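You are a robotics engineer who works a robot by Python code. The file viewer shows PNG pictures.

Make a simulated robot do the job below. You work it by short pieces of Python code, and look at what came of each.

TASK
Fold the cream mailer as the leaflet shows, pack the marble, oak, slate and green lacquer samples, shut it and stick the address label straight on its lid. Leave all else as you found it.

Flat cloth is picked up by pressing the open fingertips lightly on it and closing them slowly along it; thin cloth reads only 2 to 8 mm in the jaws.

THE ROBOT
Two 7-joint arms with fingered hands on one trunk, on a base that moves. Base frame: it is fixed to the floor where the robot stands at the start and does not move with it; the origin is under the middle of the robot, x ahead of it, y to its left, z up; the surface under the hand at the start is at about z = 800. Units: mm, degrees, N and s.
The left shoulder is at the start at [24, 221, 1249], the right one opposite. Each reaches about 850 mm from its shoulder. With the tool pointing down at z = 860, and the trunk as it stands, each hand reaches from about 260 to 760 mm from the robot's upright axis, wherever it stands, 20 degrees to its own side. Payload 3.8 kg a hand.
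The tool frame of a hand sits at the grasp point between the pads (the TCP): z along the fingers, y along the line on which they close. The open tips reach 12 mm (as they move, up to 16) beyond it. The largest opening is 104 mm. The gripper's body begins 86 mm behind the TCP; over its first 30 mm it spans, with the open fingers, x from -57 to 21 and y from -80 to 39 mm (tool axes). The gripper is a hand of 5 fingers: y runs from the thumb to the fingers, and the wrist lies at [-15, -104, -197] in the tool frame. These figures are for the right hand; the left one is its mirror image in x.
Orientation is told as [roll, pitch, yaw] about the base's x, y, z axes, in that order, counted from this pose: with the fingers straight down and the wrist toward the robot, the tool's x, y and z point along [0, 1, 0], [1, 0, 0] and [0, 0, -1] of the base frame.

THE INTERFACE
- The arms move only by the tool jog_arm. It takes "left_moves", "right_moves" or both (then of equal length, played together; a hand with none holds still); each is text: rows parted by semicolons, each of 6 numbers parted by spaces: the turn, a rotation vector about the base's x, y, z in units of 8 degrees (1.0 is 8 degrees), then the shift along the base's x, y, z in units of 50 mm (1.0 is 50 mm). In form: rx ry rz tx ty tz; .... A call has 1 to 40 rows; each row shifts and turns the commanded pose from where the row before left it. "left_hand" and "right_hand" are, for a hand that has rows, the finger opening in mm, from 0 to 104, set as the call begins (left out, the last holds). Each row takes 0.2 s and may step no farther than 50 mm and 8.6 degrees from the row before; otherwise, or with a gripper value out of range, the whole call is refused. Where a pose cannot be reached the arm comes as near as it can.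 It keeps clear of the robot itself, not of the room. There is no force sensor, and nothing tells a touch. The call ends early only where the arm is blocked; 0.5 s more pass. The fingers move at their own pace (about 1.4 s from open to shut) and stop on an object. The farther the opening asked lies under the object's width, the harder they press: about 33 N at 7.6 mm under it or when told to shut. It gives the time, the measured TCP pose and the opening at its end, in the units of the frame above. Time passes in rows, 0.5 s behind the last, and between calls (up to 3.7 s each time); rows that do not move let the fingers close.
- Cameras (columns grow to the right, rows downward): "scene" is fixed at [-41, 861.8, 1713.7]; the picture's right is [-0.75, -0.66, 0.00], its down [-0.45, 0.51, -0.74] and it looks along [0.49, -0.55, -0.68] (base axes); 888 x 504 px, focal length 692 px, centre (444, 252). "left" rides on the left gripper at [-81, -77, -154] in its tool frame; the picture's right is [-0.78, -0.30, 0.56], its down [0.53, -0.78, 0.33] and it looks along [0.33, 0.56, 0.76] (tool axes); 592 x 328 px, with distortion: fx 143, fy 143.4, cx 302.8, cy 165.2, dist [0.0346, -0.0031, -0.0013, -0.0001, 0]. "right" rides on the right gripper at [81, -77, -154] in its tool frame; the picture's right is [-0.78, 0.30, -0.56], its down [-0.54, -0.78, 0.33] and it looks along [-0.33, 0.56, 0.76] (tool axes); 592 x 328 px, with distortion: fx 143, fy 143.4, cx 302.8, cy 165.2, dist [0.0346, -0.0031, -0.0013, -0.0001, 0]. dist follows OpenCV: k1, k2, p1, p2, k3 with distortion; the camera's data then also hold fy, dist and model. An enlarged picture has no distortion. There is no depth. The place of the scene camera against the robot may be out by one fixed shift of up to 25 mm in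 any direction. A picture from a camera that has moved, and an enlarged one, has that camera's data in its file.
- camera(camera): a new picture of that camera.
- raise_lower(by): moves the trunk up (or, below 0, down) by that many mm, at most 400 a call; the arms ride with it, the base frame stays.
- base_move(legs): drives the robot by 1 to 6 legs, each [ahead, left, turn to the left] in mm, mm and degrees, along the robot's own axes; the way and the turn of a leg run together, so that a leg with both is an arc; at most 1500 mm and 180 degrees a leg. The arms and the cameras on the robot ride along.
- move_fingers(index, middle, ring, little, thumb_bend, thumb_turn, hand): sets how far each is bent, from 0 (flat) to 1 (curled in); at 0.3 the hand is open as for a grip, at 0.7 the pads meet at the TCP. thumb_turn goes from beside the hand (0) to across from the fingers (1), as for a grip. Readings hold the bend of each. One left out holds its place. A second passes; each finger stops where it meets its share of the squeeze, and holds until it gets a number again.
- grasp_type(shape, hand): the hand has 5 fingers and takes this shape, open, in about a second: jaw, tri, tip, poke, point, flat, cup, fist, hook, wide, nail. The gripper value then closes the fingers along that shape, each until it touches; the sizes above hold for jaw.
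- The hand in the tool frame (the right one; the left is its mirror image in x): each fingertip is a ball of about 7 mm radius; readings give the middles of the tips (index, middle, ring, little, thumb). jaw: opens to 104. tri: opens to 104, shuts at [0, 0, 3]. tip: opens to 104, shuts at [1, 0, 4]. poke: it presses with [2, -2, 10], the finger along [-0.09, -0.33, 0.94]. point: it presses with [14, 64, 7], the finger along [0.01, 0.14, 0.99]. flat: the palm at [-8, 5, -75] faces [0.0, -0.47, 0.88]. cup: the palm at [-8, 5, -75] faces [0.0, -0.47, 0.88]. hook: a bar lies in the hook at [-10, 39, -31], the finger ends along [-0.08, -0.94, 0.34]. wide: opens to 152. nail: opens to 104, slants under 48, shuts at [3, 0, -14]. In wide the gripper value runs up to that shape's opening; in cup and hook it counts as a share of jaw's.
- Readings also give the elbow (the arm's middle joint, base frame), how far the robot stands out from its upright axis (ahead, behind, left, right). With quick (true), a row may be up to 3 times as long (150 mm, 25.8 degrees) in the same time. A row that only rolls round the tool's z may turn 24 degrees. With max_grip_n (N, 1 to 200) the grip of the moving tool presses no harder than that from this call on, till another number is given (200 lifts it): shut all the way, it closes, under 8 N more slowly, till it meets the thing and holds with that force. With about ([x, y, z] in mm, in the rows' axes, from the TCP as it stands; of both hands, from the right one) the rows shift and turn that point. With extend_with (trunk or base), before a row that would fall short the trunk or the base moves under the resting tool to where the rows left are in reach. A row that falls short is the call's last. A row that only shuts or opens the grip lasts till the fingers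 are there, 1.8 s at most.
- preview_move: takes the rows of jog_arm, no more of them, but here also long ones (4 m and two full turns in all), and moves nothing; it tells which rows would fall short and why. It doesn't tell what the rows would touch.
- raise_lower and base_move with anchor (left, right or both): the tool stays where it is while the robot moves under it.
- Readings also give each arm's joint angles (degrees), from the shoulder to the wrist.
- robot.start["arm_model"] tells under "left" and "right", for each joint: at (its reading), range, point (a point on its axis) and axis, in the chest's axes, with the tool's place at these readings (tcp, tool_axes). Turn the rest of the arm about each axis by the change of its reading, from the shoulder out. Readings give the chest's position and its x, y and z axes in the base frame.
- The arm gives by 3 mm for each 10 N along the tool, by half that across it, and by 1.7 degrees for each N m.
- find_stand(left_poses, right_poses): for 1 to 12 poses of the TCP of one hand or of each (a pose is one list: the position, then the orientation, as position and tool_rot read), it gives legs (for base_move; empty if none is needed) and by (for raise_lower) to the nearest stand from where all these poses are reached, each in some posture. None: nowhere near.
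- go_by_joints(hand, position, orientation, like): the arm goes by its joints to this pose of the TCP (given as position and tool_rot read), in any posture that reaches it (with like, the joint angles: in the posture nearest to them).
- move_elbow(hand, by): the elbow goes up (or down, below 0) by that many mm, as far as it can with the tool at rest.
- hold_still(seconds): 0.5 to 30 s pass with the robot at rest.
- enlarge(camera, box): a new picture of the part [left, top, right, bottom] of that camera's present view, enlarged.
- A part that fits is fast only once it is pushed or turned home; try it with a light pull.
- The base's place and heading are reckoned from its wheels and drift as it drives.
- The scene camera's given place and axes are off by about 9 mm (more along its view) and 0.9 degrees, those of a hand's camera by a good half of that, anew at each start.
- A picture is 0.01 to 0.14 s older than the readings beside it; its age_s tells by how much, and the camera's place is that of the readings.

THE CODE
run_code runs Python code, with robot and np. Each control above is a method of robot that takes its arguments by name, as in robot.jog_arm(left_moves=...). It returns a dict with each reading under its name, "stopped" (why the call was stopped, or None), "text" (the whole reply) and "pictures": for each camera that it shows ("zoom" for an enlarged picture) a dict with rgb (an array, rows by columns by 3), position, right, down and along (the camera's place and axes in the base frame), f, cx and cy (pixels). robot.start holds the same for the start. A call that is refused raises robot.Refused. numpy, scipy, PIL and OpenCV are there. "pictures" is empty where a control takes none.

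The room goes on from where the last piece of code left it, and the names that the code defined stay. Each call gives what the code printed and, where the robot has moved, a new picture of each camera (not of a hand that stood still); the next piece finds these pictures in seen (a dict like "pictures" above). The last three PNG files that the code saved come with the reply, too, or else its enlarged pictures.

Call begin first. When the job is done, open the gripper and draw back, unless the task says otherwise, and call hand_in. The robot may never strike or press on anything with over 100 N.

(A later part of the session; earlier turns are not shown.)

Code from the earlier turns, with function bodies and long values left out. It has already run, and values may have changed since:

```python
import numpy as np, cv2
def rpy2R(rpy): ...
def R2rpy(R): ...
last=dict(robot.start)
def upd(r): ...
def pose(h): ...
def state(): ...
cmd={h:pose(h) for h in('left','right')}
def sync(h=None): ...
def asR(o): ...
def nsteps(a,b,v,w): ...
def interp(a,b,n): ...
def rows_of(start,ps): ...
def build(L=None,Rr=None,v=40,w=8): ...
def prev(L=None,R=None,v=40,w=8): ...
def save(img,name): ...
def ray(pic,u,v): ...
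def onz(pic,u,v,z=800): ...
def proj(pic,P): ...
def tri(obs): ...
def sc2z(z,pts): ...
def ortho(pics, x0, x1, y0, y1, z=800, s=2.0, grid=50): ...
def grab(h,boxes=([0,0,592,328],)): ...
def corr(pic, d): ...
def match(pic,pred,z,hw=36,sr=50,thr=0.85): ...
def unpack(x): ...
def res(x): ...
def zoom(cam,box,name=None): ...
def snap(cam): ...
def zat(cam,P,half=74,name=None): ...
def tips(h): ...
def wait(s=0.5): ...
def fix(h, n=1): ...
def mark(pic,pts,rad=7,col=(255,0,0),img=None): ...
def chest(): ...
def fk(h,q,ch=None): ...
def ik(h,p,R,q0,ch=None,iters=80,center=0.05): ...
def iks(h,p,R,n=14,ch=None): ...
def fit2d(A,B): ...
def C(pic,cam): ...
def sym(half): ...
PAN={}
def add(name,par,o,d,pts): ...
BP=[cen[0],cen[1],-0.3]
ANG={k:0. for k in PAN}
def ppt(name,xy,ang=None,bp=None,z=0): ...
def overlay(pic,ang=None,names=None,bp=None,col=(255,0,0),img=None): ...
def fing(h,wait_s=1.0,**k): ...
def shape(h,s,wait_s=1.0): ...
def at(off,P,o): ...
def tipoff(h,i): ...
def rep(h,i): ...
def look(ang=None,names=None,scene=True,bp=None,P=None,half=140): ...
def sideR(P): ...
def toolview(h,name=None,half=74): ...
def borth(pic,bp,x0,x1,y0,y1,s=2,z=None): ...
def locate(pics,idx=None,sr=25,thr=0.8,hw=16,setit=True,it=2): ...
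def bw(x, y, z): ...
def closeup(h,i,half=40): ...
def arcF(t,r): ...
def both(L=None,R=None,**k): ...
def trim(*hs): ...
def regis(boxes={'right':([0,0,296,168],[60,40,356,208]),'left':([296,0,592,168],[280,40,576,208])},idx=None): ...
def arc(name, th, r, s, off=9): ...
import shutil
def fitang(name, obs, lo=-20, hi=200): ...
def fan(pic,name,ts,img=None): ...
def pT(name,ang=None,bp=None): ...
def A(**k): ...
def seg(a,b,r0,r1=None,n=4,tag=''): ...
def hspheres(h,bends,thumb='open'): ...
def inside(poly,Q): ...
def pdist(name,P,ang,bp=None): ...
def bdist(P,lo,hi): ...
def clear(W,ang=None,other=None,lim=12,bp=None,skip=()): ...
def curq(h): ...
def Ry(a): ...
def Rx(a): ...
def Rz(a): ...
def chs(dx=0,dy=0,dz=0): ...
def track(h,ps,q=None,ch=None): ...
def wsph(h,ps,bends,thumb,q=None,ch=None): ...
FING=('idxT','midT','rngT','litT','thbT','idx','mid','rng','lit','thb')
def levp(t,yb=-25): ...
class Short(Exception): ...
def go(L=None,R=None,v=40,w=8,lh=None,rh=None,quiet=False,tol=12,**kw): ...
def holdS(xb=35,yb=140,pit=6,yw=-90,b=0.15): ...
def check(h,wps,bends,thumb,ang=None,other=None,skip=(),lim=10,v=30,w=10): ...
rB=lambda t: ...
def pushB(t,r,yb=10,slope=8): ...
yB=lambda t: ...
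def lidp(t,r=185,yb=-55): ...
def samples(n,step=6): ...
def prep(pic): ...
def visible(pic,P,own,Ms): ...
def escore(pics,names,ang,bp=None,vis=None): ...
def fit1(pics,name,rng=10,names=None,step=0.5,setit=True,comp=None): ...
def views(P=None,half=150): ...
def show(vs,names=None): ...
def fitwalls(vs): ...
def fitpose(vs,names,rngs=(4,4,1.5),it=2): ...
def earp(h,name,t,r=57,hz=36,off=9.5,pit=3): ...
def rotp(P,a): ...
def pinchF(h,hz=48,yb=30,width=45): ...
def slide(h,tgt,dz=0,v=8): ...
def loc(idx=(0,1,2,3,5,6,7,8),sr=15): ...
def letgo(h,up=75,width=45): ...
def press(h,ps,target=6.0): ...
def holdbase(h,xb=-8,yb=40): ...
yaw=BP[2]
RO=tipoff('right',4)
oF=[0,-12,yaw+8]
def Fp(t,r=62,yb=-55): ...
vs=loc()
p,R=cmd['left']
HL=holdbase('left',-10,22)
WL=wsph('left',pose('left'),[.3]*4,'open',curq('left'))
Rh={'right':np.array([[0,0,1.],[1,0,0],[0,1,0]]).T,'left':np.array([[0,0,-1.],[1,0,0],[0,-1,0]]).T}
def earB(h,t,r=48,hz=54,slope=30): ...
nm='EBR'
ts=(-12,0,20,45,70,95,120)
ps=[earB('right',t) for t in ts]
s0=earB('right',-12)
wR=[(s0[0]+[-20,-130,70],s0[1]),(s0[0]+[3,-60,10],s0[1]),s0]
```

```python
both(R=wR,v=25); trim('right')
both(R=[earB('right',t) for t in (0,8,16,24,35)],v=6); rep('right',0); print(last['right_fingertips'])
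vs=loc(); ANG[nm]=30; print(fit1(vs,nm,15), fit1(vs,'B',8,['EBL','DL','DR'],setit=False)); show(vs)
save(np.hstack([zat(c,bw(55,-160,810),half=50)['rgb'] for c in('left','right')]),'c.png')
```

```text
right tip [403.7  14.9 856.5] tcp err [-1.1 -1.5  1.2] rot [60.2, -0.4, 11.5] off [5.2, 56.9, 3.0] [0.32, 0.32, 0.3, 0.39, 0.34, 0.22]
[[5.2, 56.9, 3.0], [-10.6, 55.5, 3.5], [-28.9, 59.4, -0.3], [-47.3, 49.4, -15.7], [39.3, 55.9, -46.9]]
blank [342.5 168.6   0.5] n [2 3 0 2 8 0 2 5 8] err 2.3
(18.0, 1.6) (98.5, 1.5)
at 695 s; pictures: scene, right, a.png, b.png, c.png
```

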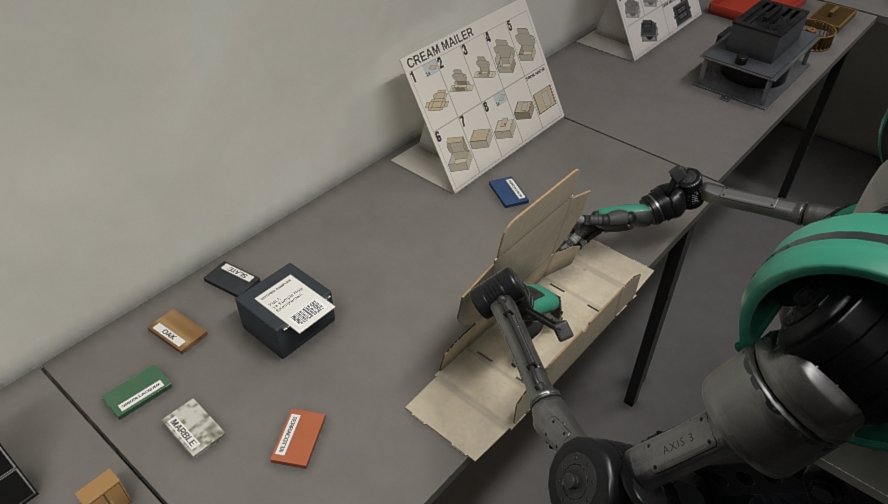

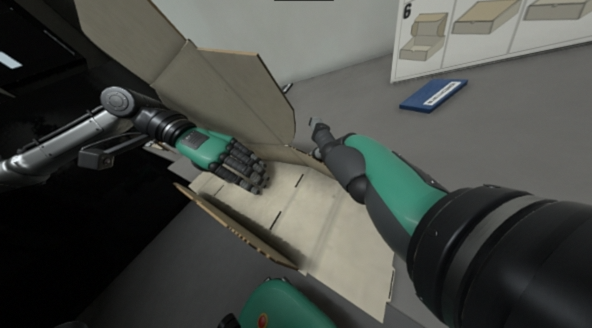

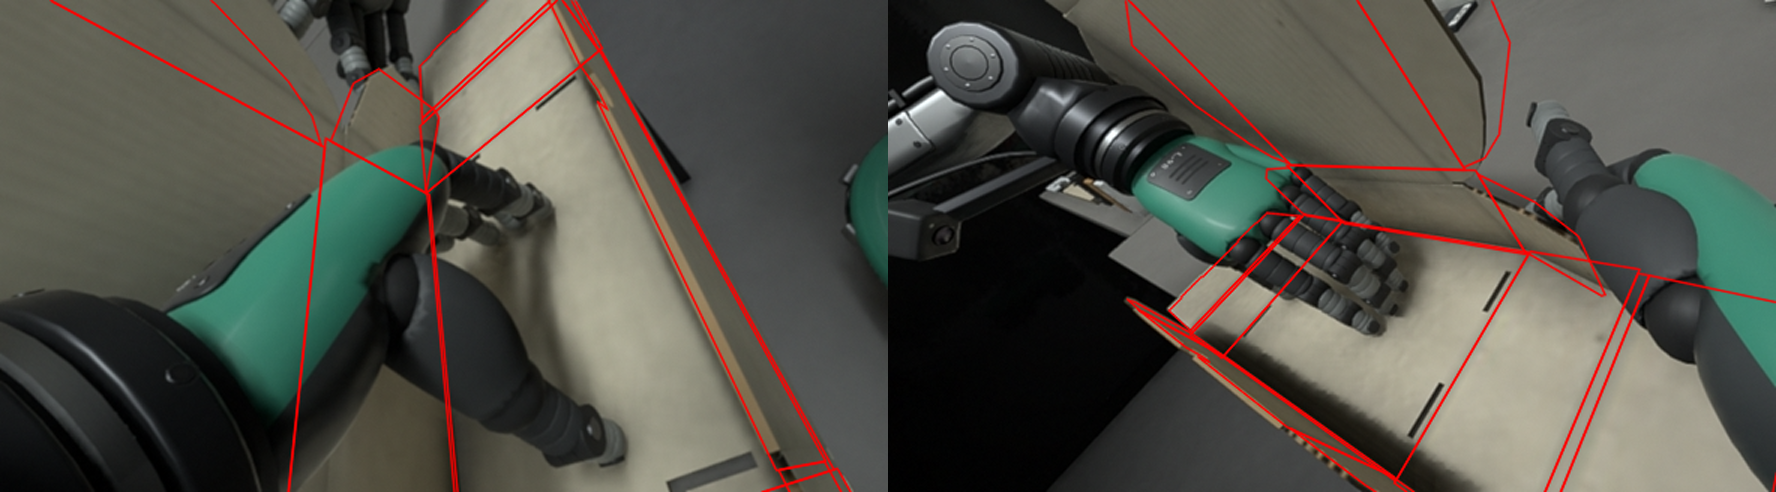

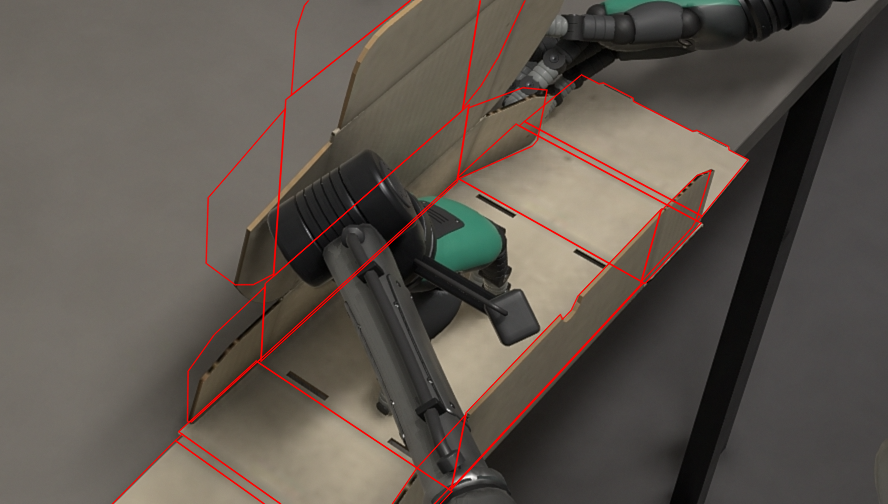

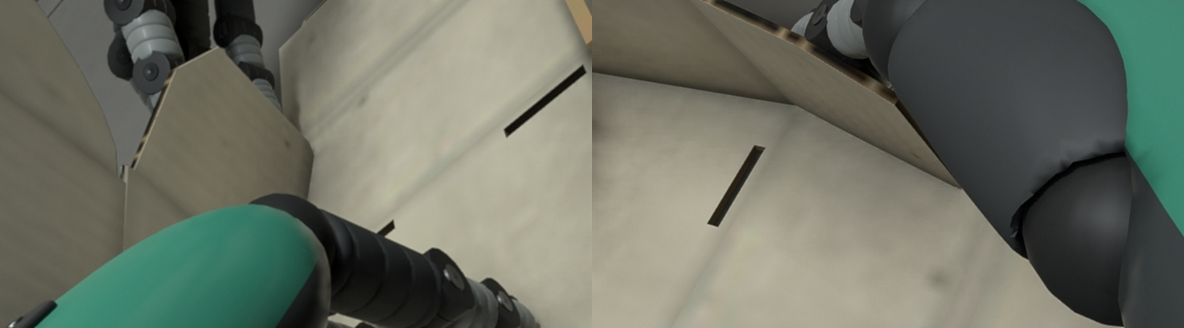

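```python
both(R=[earB('right',t) for t in (20,5,-10)],v=8); both(R=(cmd['right'][0]+[0,-45,15],None),v=15)
vs=loc(); ANG[nm]=8; print(fit1(vs,'B',8,['EBL','DL','DR']),fit1(vs,'lid',5,['DL','DR','T']),fit1(vs,nm,12)); show(vs)
for xb in (0,8,14,20):
    for roll in (0,-6):
        ps=(bw(xb,22,813.5),Rz(BP[2])@Ry(roll)@rpy2R([0,-2.5,-90]))
        print(xb,roll,clear(wsph('left',ps,[.3]*4,'open'),A(B=90,lid=0),lim=20,skip=('idxT','midT','rngT','thbT','idx','mid','rng','thb')))
```

```text
blank [341.1 167.5  -0. ] n [2 7 0 2 7 8 0 2 5 7 8] err 1.6
(96.5, 2.5) (0.5, 1.7) (7.0, 1.9)
0 0 lid:wrist 19, DL:wrist 15
0 -6 
8 0 B:lit 16, lid:wrist 11, DL:wrist 7
8 -6 B:litT 19
14 0 B:lit 10, lid:wrist 5, T:wrist 17, DL:wrist 1
14 -6 B:litT 13, lid:palm 15
20 0 B:lit 4, lid:wrist -1, T:wrist 13, DL:wrist -5
20 -6 B:litT 7, lid:palm 9, DL:wrist 15
at 702 s; pictures: scene, right, a.png, b.png
```

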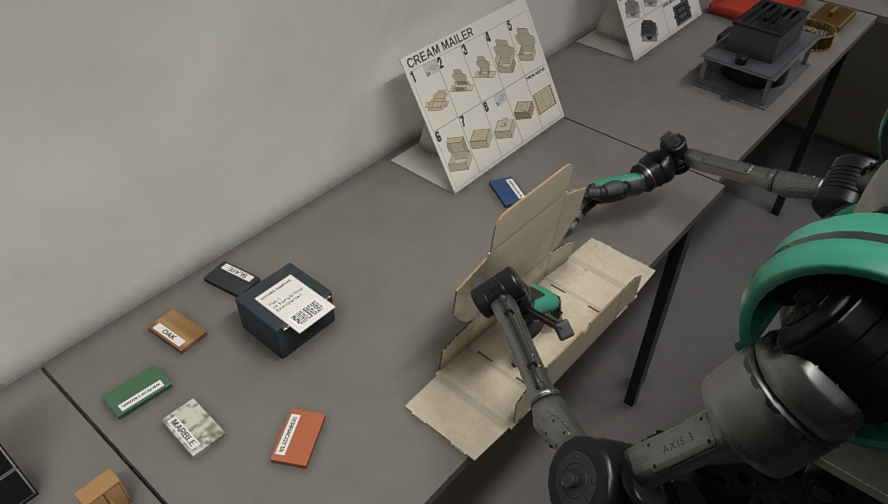

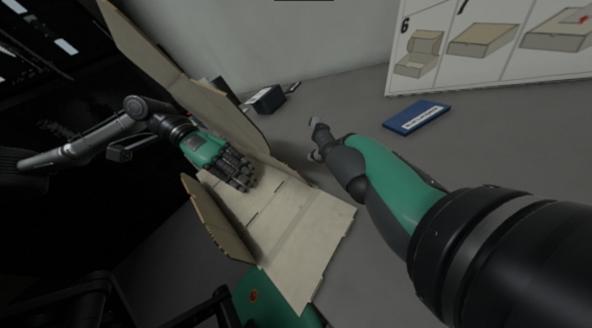

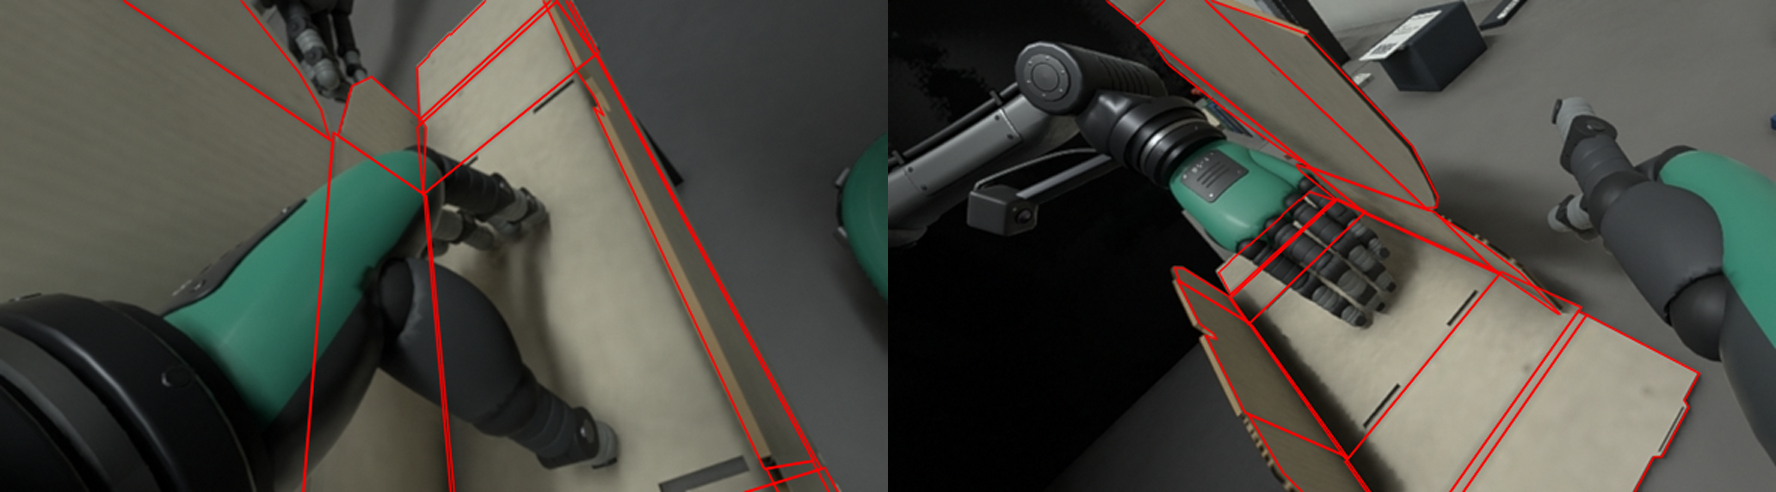

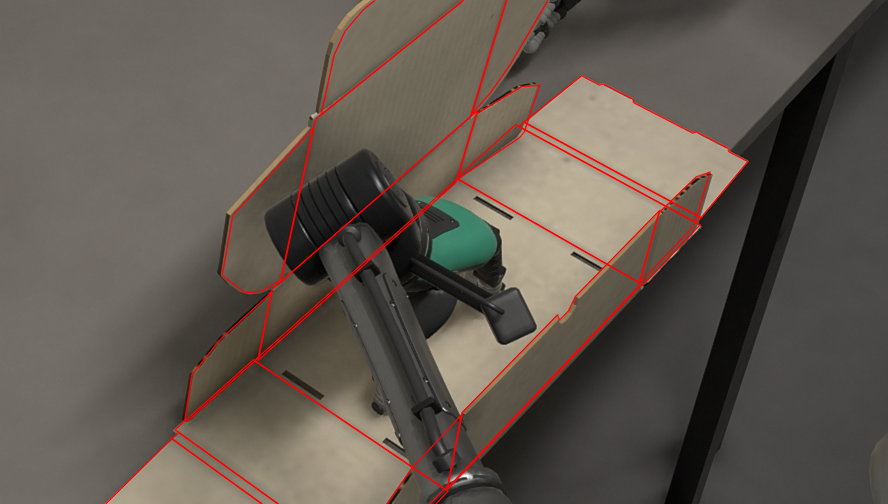

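```python
def lidnudge(h,to=79,frm=108,yb=-80):
    s=1 if h=='right' else -1;k='R' if s>0 else 'L';o=[0,-5,s*45+BP[2]];off=tipoff(h,1)
    f=lambda t:at(off,ppt('lid',[76+165,s*yb],A(B=t,lid=0),z=8)[0],o)
    return f,[(f(frm)[0]+[-5,-s*130,0],asR(o)),f(frm)]
f,w=lidnudge('right')
wR=[(cmd['right'][0]+[0,-70,70],None)]+w
WL=wsph('left',pose('left'),[.3]*4,'open',curq('left'))
check('right',wR,[.3]*4,'flat',other=WL); print(clear(wsph('right',f(79),[.3]*4,'flat'),A(B=79,lid=0),WL,skip=('idxT','midT','rngT')))
def earB(h,t,r=60,slope=20,hz=15):
    s=1 if h=='right' else -1;nm='EBR' if s>0 else 'EBL'
    turn=np.interp(t,[0,80],[22,0]); sup=np.interp(t,[40,90],[10,0])
    R=Rz(BP[2])@Rz(s*turn)@Rx(-s*slope)@Ry(sup)@Rh[h]
    return at([-27*s,53,1.5],arc(nm,t,r,hz,9.5),R)
EB=[.27,.31,.35,.33]
ts=(-12,0,20,45,70,95,125);ps=[earB('right',t) for t in ts]
for t,p_,(q,e,m) in zip(ts,ps,track('right',ps)):
    W=wsph('right',p_,EB,'flat',q);a=A(B=87,**{nm:max(t,5)})
    d=pdist(nm,W[1],a)-W[2]
    print(t,round(e),round(m),{n:round(x) for n,x in zip(W[0],d) if n.endswith('T')},clear(W,a,WL,skip=('idxT','midT','rngT')),'|',clear(WL,a,skip=FING))
```

```text
lid:rng -4, DR:litT -6
-12 0 42 {'idxT': 22, 'midT': 18, 'rngT': 11, 'litT': 12, 'thbT': 47} SR:litT 7, PR:litT 9, IR:litT 9, EBR:litT 12, table:litT 4 | 
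0 0 42 {'idxT': 10, 'midT': 6, 'rngT': -1, 'litT': 6, 'thbT': 39} SR:litT 3, PR:litT 1, IR:litT 1, EBR:rng 1, table:litT 3 | 
20 0 48 {'idxT': 3, 'midT': -1, 'rngT': -5, 'litT': 7, 'thbT': 34} SR:litT -0, PR:litT -2, IR:litT -1, EBR:rng -3, table:litT 1 | 
45 0 46 {'idxT': -2, 'midT': -4, 'rngT': -3, 'litT': 13, 'thbT': 32} SR:litT -5, PR:lit -2, IR:lit 0, EBR:mid -0, table:litT -2 | 
70 0 40 {'idxT': -7, 'midT': -7, 'rngT': -1, 'litT': 19, 'thbT': 29} SR:litT -8, PR:lit 3, IR:lit 4, EBR:idx -2, table:litT -5 | 
95 0 36 {'idxT': -6, 'midT': -7, 'rngT': 1, 'litT': 24, 'thbT': 28} base:rng 4, SR:lit -8, PR:lit 8, IR:palm 9, EFR:thenar 8, EBR:idx -4, table:litT -7 | 
125 0 36 {'idxT': -5, 'midT': -7, 'rngT': 4, 'litT': 26, 'thbT': 25} base:litT -7, SR:lit -5, EFR:wrist -19, EBR:idx -5, table:litT -6 |
at 702 s; pictures: none, as the robot has not moved
```

```python
def touch(h,ps,name,ang,bends,thumb,side=-1,gap=0):
    # shift the pose along the panel's normal so that the nearest fingertip just touches its outer (side=-1) face
    n,P,r=wsph(h,ps,bends,thumb);M=pT(name,ang);nz=M[:3,2]*side
    idx=[i for i,x in enumerate(n) if x.endswith('T')];Q=(P[idx]-M[:3,3])@M[:3,:3]
    ins=inside(np.array(PAN[name][3],float),Q[:,:2]);d=(Q[:,2]+1)*side-1-r[idx]
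    d=d[ins].min() if ins.any() else 0
    return (ps[0]-nz*(d-gap),ps[1])
def earB(h,t,r=60):
    s=1 if h=='right' else -1;nm='EBR' if s>0 else 'EBL'
    turn=np.interp(t,[0,80],[22,5]); sup=np.interp(t,[40,90],[10,0]); slope=np.interp(t,[30,100],[24,38]); hz=np.interp(t,[35,100],[19,26])
    R=Rz(BP[2])@Rz(s*turn)@Rx(-s*slope)@Ry(sup)@Rh[h]
    return touch(h,at([-27*s,53,1.5],arc(nm,t,r,hz,9.5),R),nm,A(**{nm:t}),EB,'flat')
EB=[.27,.31,.35,.75]
ANG['B']=87.5;ANG['lid']=0
ps=[earB('right',t) for t in ts]
for t,p_,(q,e,m) in zip(ts,ps,track('right',ps)):
    W=wsph('right',p_,EB,'flat',q);a=A(**{nm:max(t,5)})
    d=pdist(nm,W[1],a)-W[2]
    print(t,round(e),round(m),{n:round(x) for n,x in zip(W[0],d) if n.endswith('T')},clear(W,a,WL,skip=('idxT','midT','rngT')),'|',clear(WL,a,skip=FING))
ANG['B']=96.5
both(R=wR,v=30); both(R=[f(t) for t in (100,92,84,79)],v=8); both(R=[f(t) for t in (90,104)],v=12)
both(R=(cmd['right'][0]+[0,-140,0],None),v=30)
ANG['B']=87; vs=loc(); print(fit1(vs,'B',8,['EBL','DL','DR']),fit1(vs,'lid',5,['DL','DR','T']),fit1(vs,nm,12)); show(vs)
```

```text
-12 0 45 {'idxT': 28, 'midT': 24, 'rngT': 17, 'litT': 21, 'thbT': 50}  | 
0 0 45 {'idxT': 16, 'midT': 12, 'rngT': 5, 'litT': 31, 'thbT': 42} EBR:rng 7 | 
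20 0 49 {'idxT': 7, 'midT': 4, 'rngT': 0, 'litT': 36, 'thbT': 39} EBR:rng 3 | 
45 0 50 {'idxT': 0, 'midT': 0, 'rngT': 2, 'litT': 40, 'thbT': 36} EBR:idx 3 | 
70 0 47 {'idxT': 0, 'midT': 4, 'rngT': 13, 'litT': 50, 'thbT': 38} EBR:idx 4 | 
95 0 41 {'idxT': 0, 'midT': 7, 'rngT': 21, 'litT': 66, 'thbT': 41} EBR:idx 5 | 
125 0 38 {'idxT': 0, 'midT': 7, 'rngT': 23, 'litT': 76, 'thbT': 42} EBR:idx 5 | 
blank [341.  167.3  -0.1] n [2 0 2 7 8 0 2 5 7 8] err 1.4
(85.5, 1.6) (-1.5, 1.5) (6.5, 2.1)
at 715 s; pictures: scene, right, a.png, b.png
```

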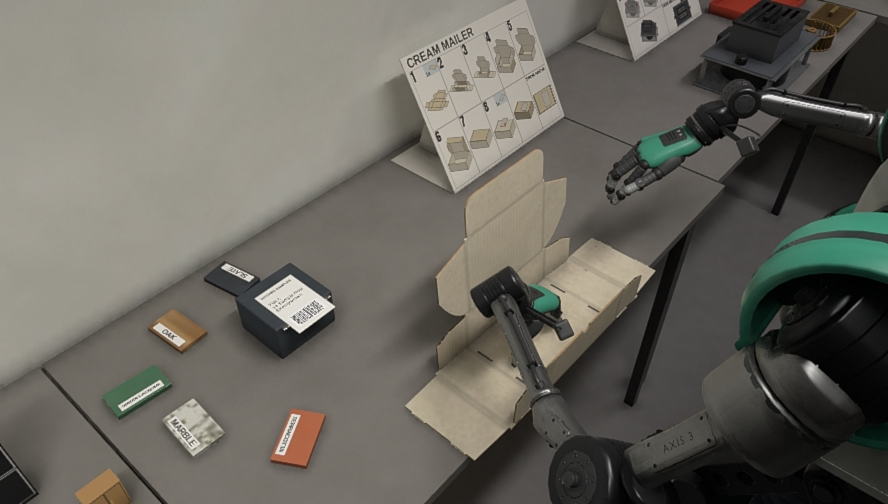

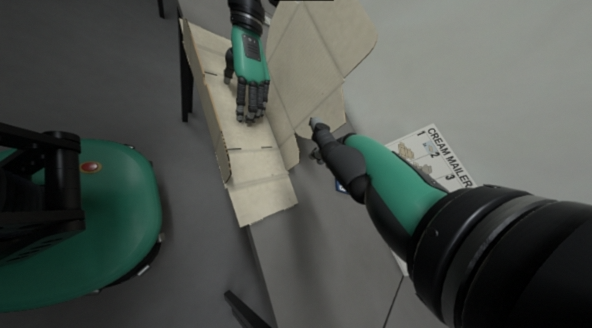

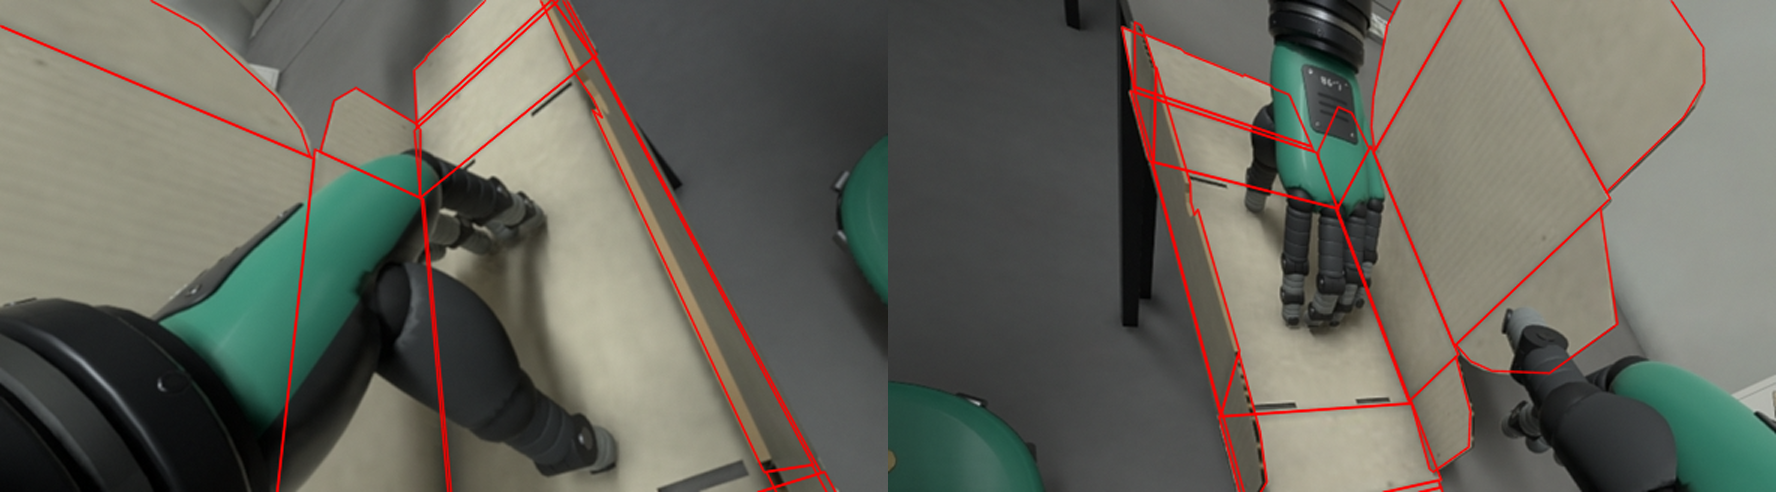

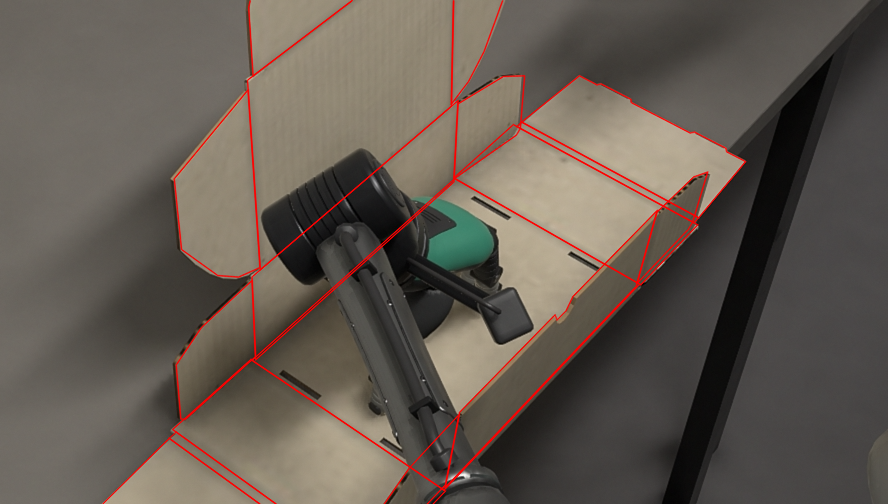

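```python
fing('right',index=.27,middle=.31,ring=.35,little=.75,wait_s=1.0)
s0=earB('right',-12)
wR=[(s0[0]+[-20,-130,70],s0[1]),(s0[0]+[3,-60,10],s0[1]),s0]
check('right',wR,EB,'flat',other=WL,skip=('idxT','midT','rngT'))
both(R=wR,v=25); trim('right')
both(R=[earB('right',t) for t in (0,8,16,24,32,41,50)],v=6); rep('right',2); print(last['right_fingertips'])
vs=loc(); ANG[nm]=44; print(fit1(vs,'B',10,['EBL','DL','DR']),fit1(vs,nm,18)); show(vs)
```

```text
right [0.27, 0.31, 0.35, 0.73, 0.34, 0.22] [[6.7, 62.0, 0.8], [-11.4, 58.2, 3.7], [-27.0, 52.4, -0.5], [-44.2, 1.7, -16.4], [39.3, 55.9, -46.9]]
right tip [382.6   4.3 823.1] tcp err [ 0.1 -1.4 -1.1] rot [62.2, 7.3, 7.3] off [-28.2, 53.2, 0.6] [0.27, 0.32, 0.35, 0.74, 0.34, 0.22]
[[6.6, 63.7, 0.8], [-10.0, 56.1, 3.9], [-28.2, 53.2, 0.6], [-43.9, 0.2, -18.3], [39.3, 55.9, -46.9]]
blank [340.3 167.4  -0.5] n [3 2 0 2 8 0 2 5 8] err 1.6
(92.5, 2.0) (44.5, 2.0)
at 731 s; pictures: scene, right, a.png, b.png
```

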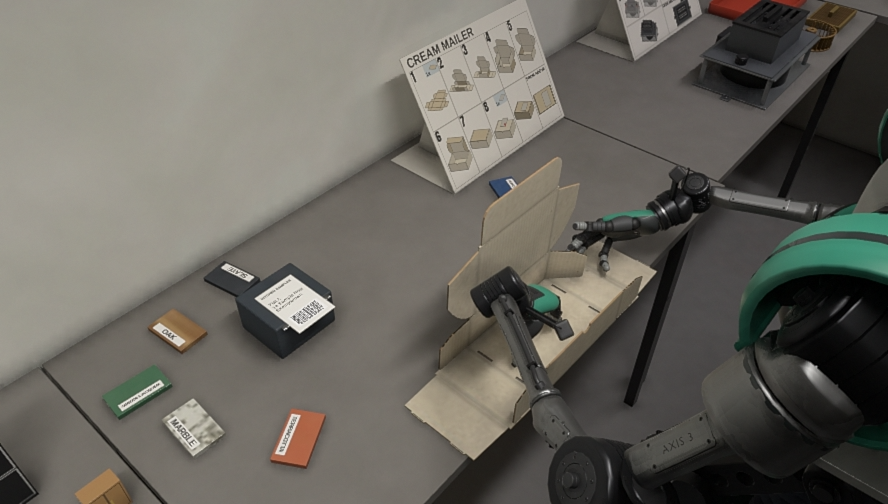

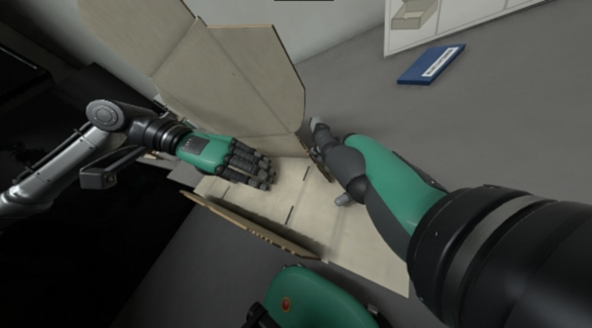

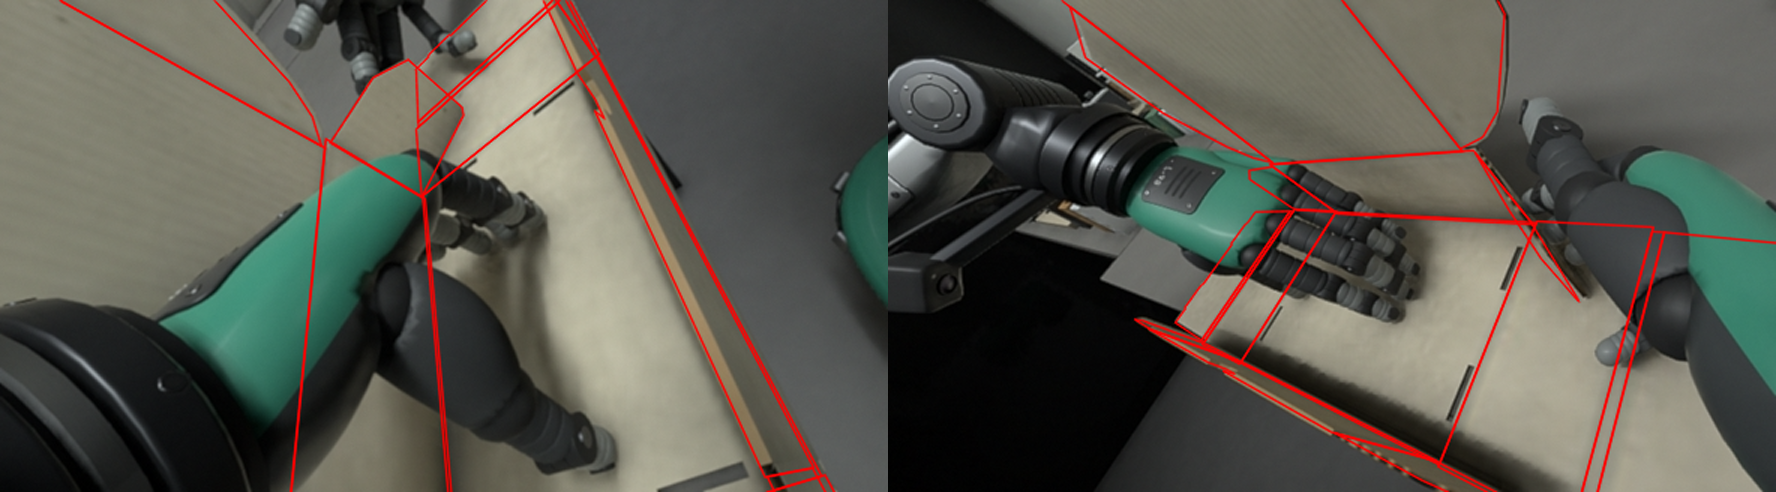

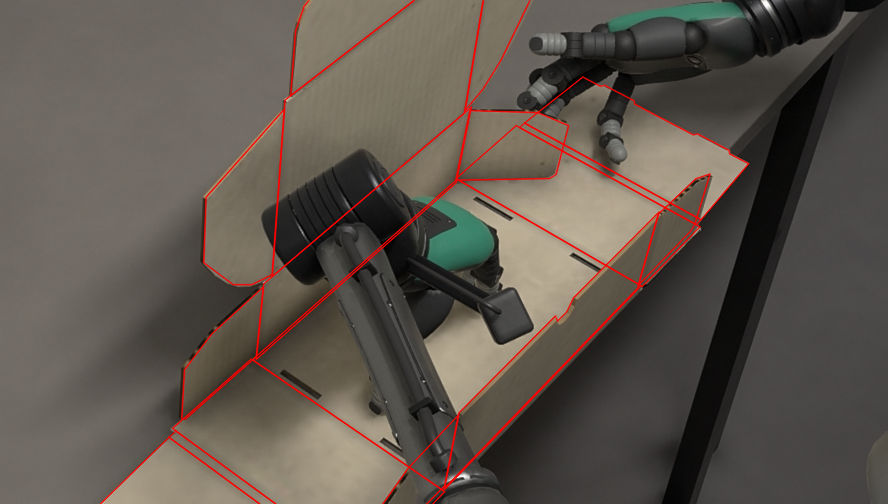

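```python
ANG['B']=90
both(R=[earB('right',t) for t in range(58,123,8)],v=7); rep('right',0); print(last['right_fingertips'])
vs=loc(); ANG[nm]=118; print(fit1(vs,'B',10,['EBL','DL','DR']),fit1(vs,nm,15)); show(vs); shutil.copy('b.png','c.png')
ANG['B']=90
both(R=[earB('right',t) for t in (110,98,86,74)],v=10); both(R=(cmd['right'][0]+[-10,-70,60],None),v=20)
vs=loc(); ANG[nm]=90; print(fit1(vs,'B',10,['EBL','DL','DR']),fit1(vs,nm,15)); show(vs)
```

```text
right tip [359.4  83.4 850.7] tcp err [ 0.5  0.8 -1.8] rot [52.0, -0.2, 4.4] off [2.9, 64.0, 0.0] [0.26, 0.31, 0.35, 0.74, 0.34, 0.22]
[[2.9, 64.0, 0.0], [-10.9, 57.8, 4.3], [-26.9, 52.5, 0.3], [-43.9, 0.2, -18.3], [39.3, 55.9, -46.9]]
blank [339.1 166.8  -1.1] n [3 0 7 8 0 5 7 8] err 1.5
(83.0, 1.9) (127.5, 1.6)
blank [339.  167.3  -1.2] n [3 0 2 8 0 2 5 8] err 1.5
(86.0, 2.5) (92.0, 1.9)
at 745 s; pictures: scene, right, c.png, a.png, b.png
```

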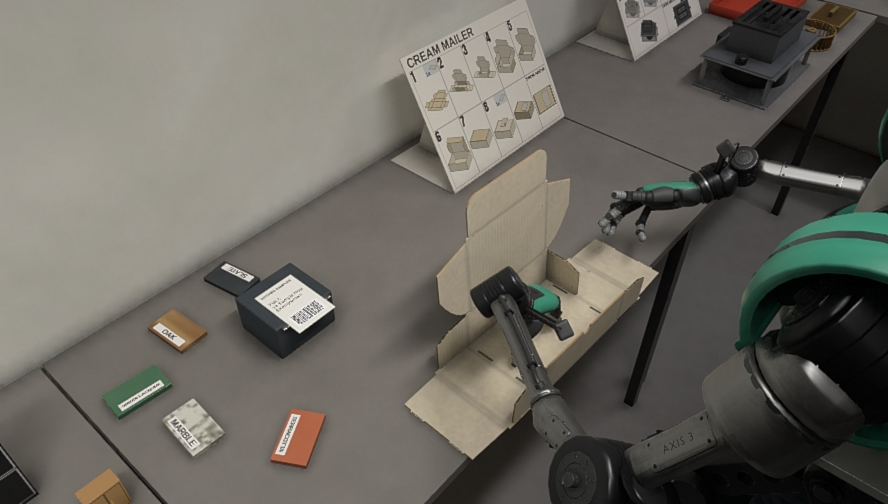

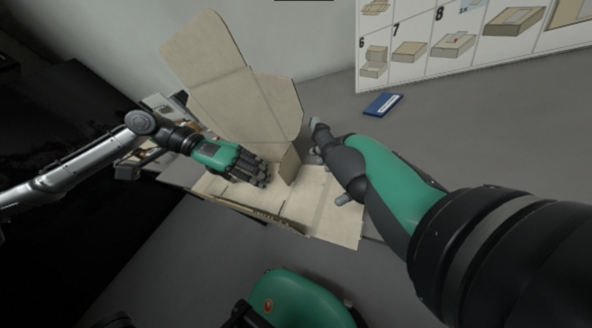

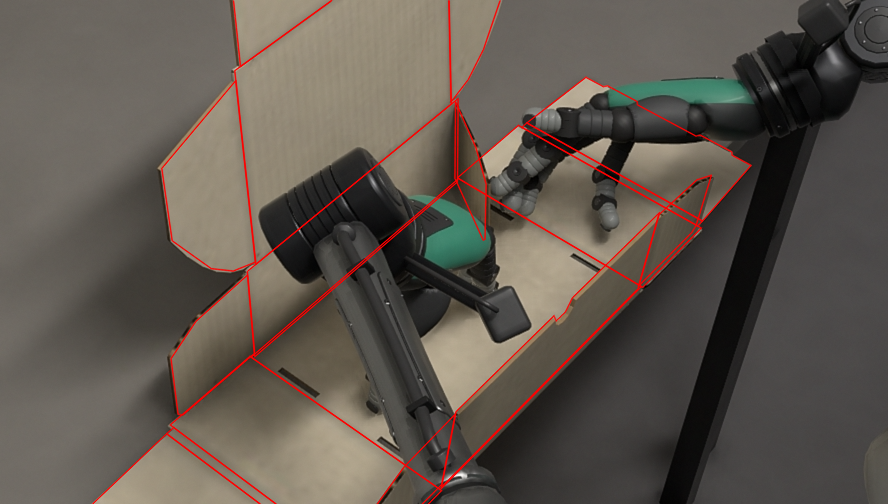

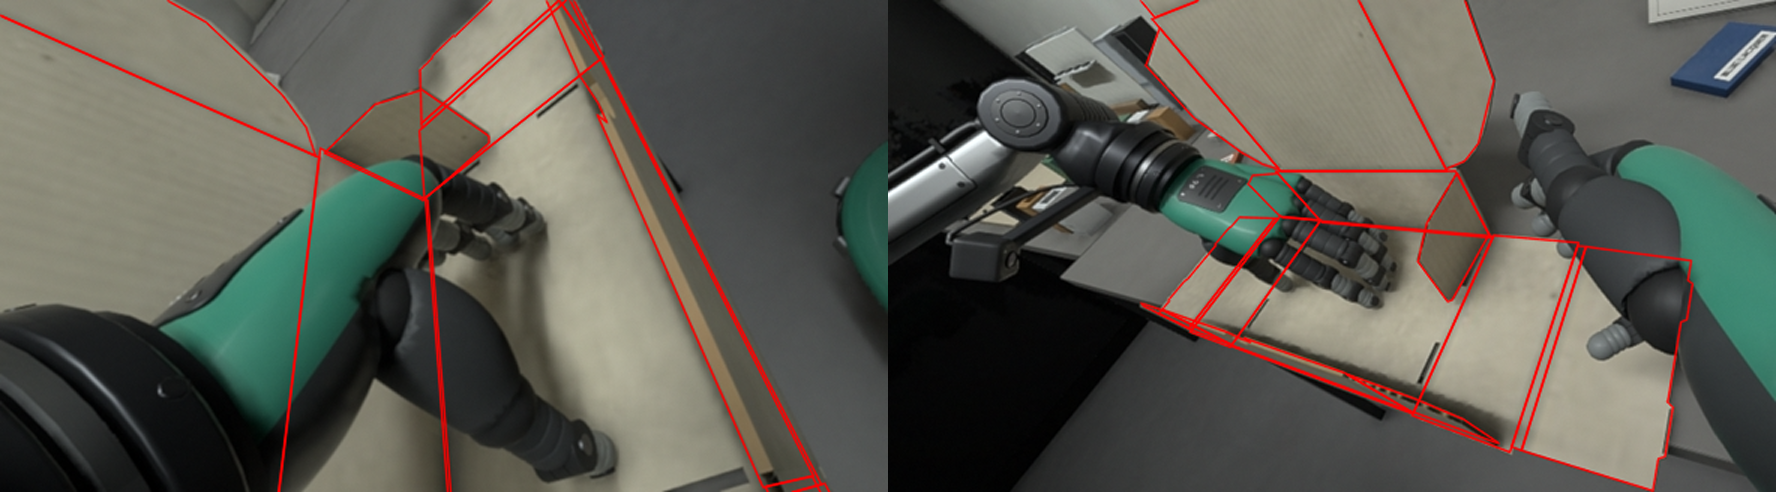

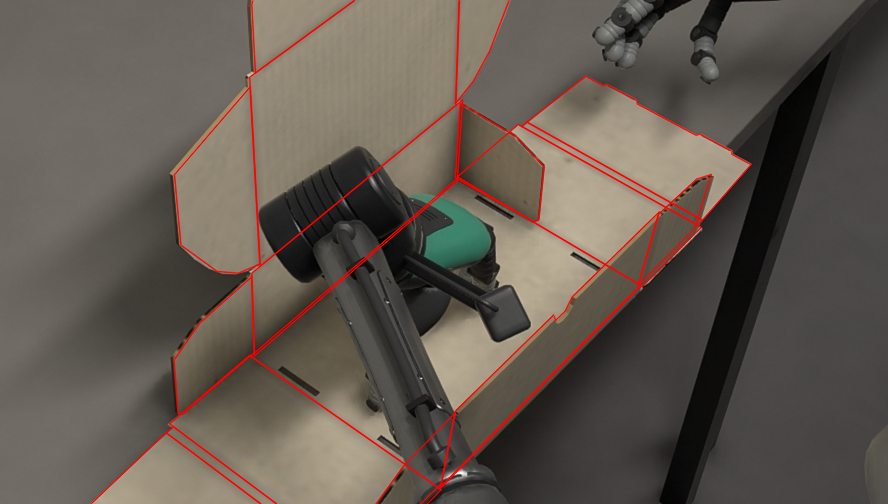

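```python
both(R=([270,-70,930],[0,-15,35]))
shape('right','tip',1.0); fing('right',index=1.0,wait_s=1.5); RO=tipoff('right',4)
TB_=[1,.93,.95,.96]
oF=[0,-18,BP[2]+10]
def Fp(t,r=60,yb=-88): return at(RO,arc('F',t,r,yb,10.5),oF)
WL=wsph('left',pose('left'),[.3]*4,'open',curq('left'))
wR=[(Fp(78)[0]+[0,0,60],oF),(Fp(78)[0]+[0,0,3],oF)]
check('right',wR,TB_,'open',other=WL)
for t in (80,100,127): print(t,clear(wsph('right',Fp(t),TB_,'open'),A(F=t),WL,skip=('thbT',)),'|',clear(WL,A(F=t),skip=('idxT','midT','rngT','thbT')))
prev(R=wR+[Fp(127)])
```

```text
right [0.82, 0.93, 0.95, 0.96, 0.34, 1.0] [[4.7, -16.5, -17.5], [-9.2, -3.7, -46.5], [-26.0, -6.5, -54.9], [-36.7, -8.9, -62.2], [0.1, -59.2, 0.6]]
80 F:thb -2 | base:mid 5, table:mid 7
100 F:thb 2 | base:mid 5, table:mid 7
127 F:thb 6 | base:mid 5, F:thenar 10, table:mid 7
every row is in reach
right fingertips at the last pose, as now bent (base frame): [[321.0, 89.0, 892.0], [330.0, 77.0, 917.0], [327.0, 61.0, 924.0], [325.0, 49.0, 930.0], [290.0, 81.0, 854.0]]
at 755 s; pictures: scene, right
```

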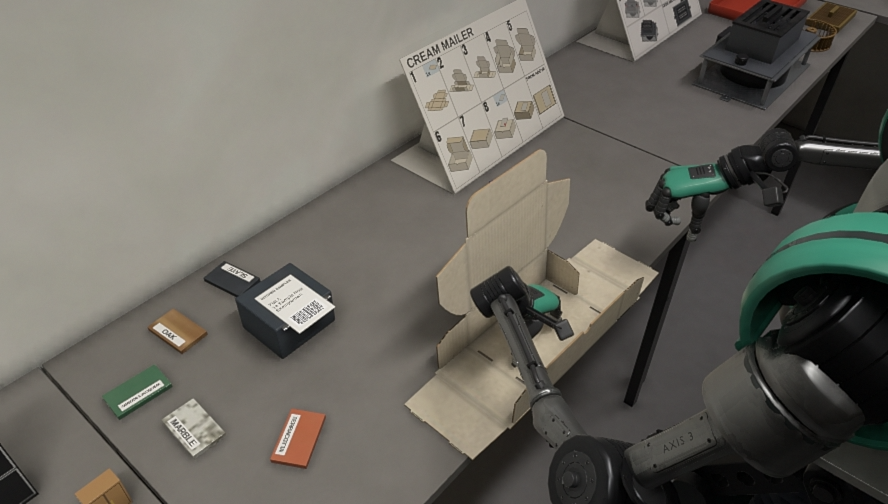

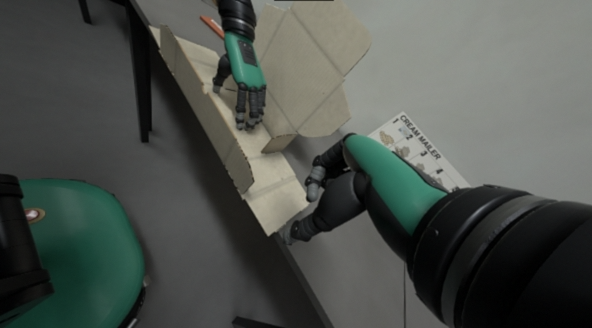

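```python
fing('right',index=1.0,wait_s=1.0)
oF=[0,-25,BP[2]+10]
wR=[(Fp(78)[0]+[0,0,60],oF),(Fp(78)[0]+[0,0,3],oF)]
both(R=wR,v=25); trim('right')
both(R=[Fp(t) for t in (86,94,102,110,117,123,128)],v=7); wait(1); rep('right',4)
ANG['F']=122; vs=loc(); print(fit1(vs,'F',10,['F','EFR','EFL']))
both(R=[Fp(t) for t in (118,108,98,90,84)],v=8); both(R=(Fp(84)[0]+[0,-20,70],oF),v=15)
ANG['F']=92; vs=loc(); print(fit1(vs,'F',10,['F','EFR','EFL'])); show(vs)
```

```text
right [1.0, 0.93, 0.95, 0.96, 0.34, 1.0] [[5.7, -6.2, -58.0], [-9.2, -3.7, -46.5], [-26.0, -6.5, -54.9], [-36.7, -8.9, -62.2], [0.1, -59.2, 0.6]]
right tip [285.   80.3 853.5] tcp err [-0.6  0.5  0.4] rot [0.1, -24.7, 8.7] off [0.4, -64.6, 0.4] [1.0, 0.93, 0.95, 0.96, 0.33, 1.0]
blank [339.1 168.1  -1.3] n [7 0 2 0 2 5] err 1.3
(122.5, 1.5)
blank [339.3 166.8  -1.1] n [0 2 7 8 0 2 5 7 8] err 1.4
(95.5, 2.6)
at 775 s; pictures: scene, right, a.png, b.png
```

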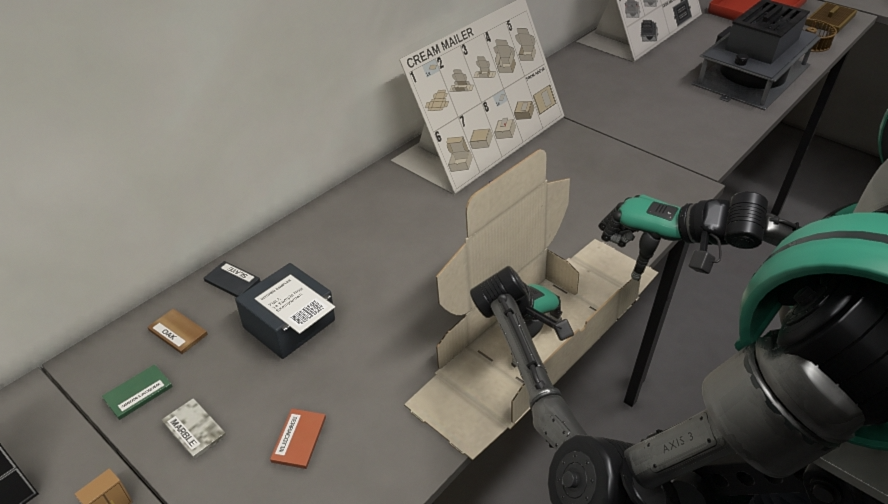

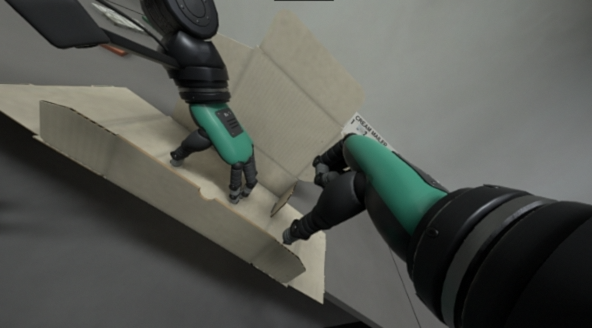

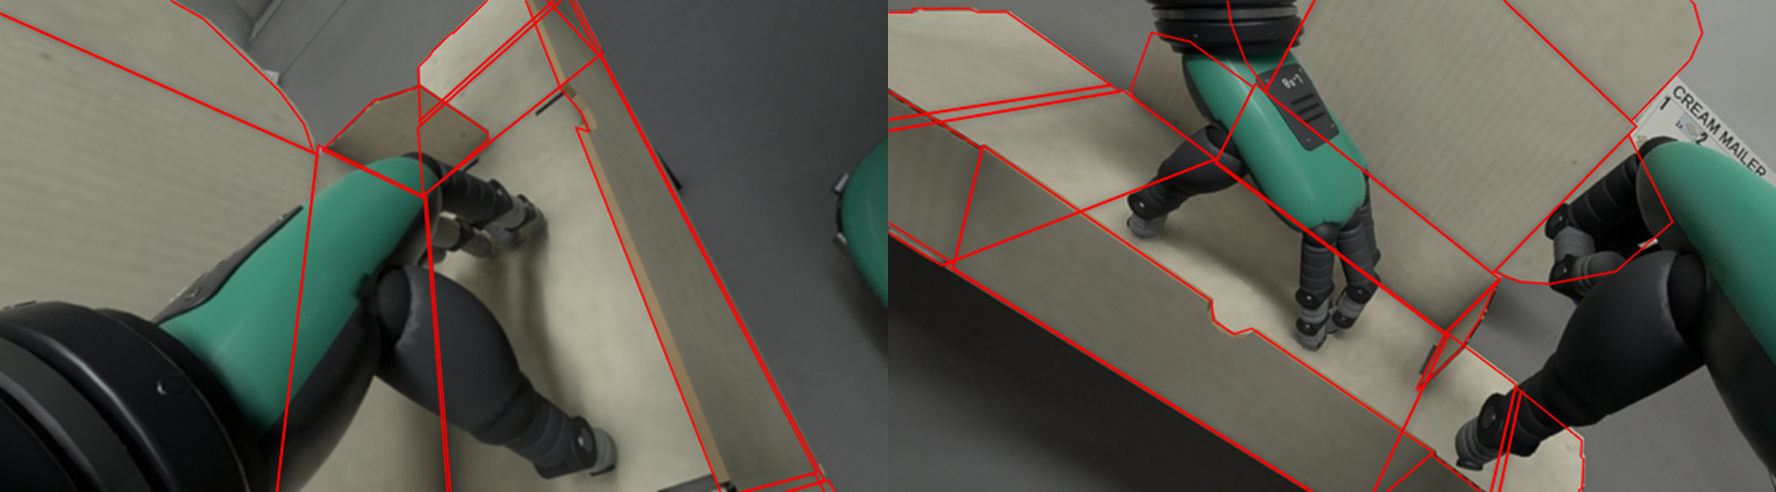

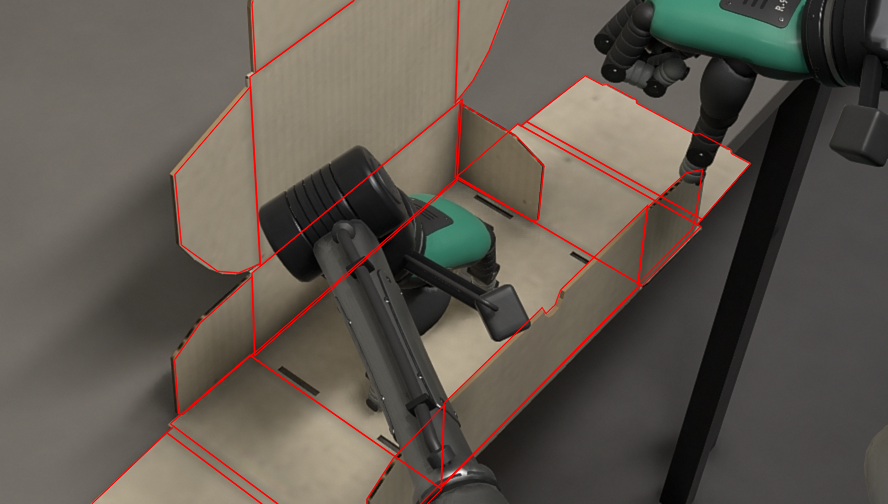

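```python
print(BP,ANG)
state()
vs=views(); show(vs)
```

```text
[np.float64(339.28719987624874), np.float64(166.83938245572048), np.float64(-1.0584688140910343)] {'base': 0.0, 'F': 95.5, 'B': 86.0, 'lid': -1.5, 'T': 0.0, 'SL': 0.0, 'PL': 0.0, 'IL': 0.0, 'EFL': 0.0, 'EBL': 0.0, 'DL': 0.0, 'SR': 0.0, 'PR': 0.0, 'IR': 0.0, 'EFR': 0.0, 'EBR': 92.0, 'DR': 0.0, 'tilt': 0.0}
left [335.7, 193.6, 811.9] [0.4, -1.8, -87.8] w 93.7 jaw J [25.3, 22.7, -41.3, 84.2, 64.9, -66.6, -60.4] el [71.5, 479.8, 1037.9]
right [295.1, 71.7, 957.0] [0.1, -24.9, 8.9] w 65.2 fingers J [-21.3, 16.7, -24.7, 137.2, -19.8, -51.9, 26.4] el [-152.9, -129.7, 1008.8]
t 773.9 base [-80.5, 163.4, -0.4] chest [-106.5, 163.1, 1283.9] stopped None
at 778 s; pictures: a.png, b.png
```

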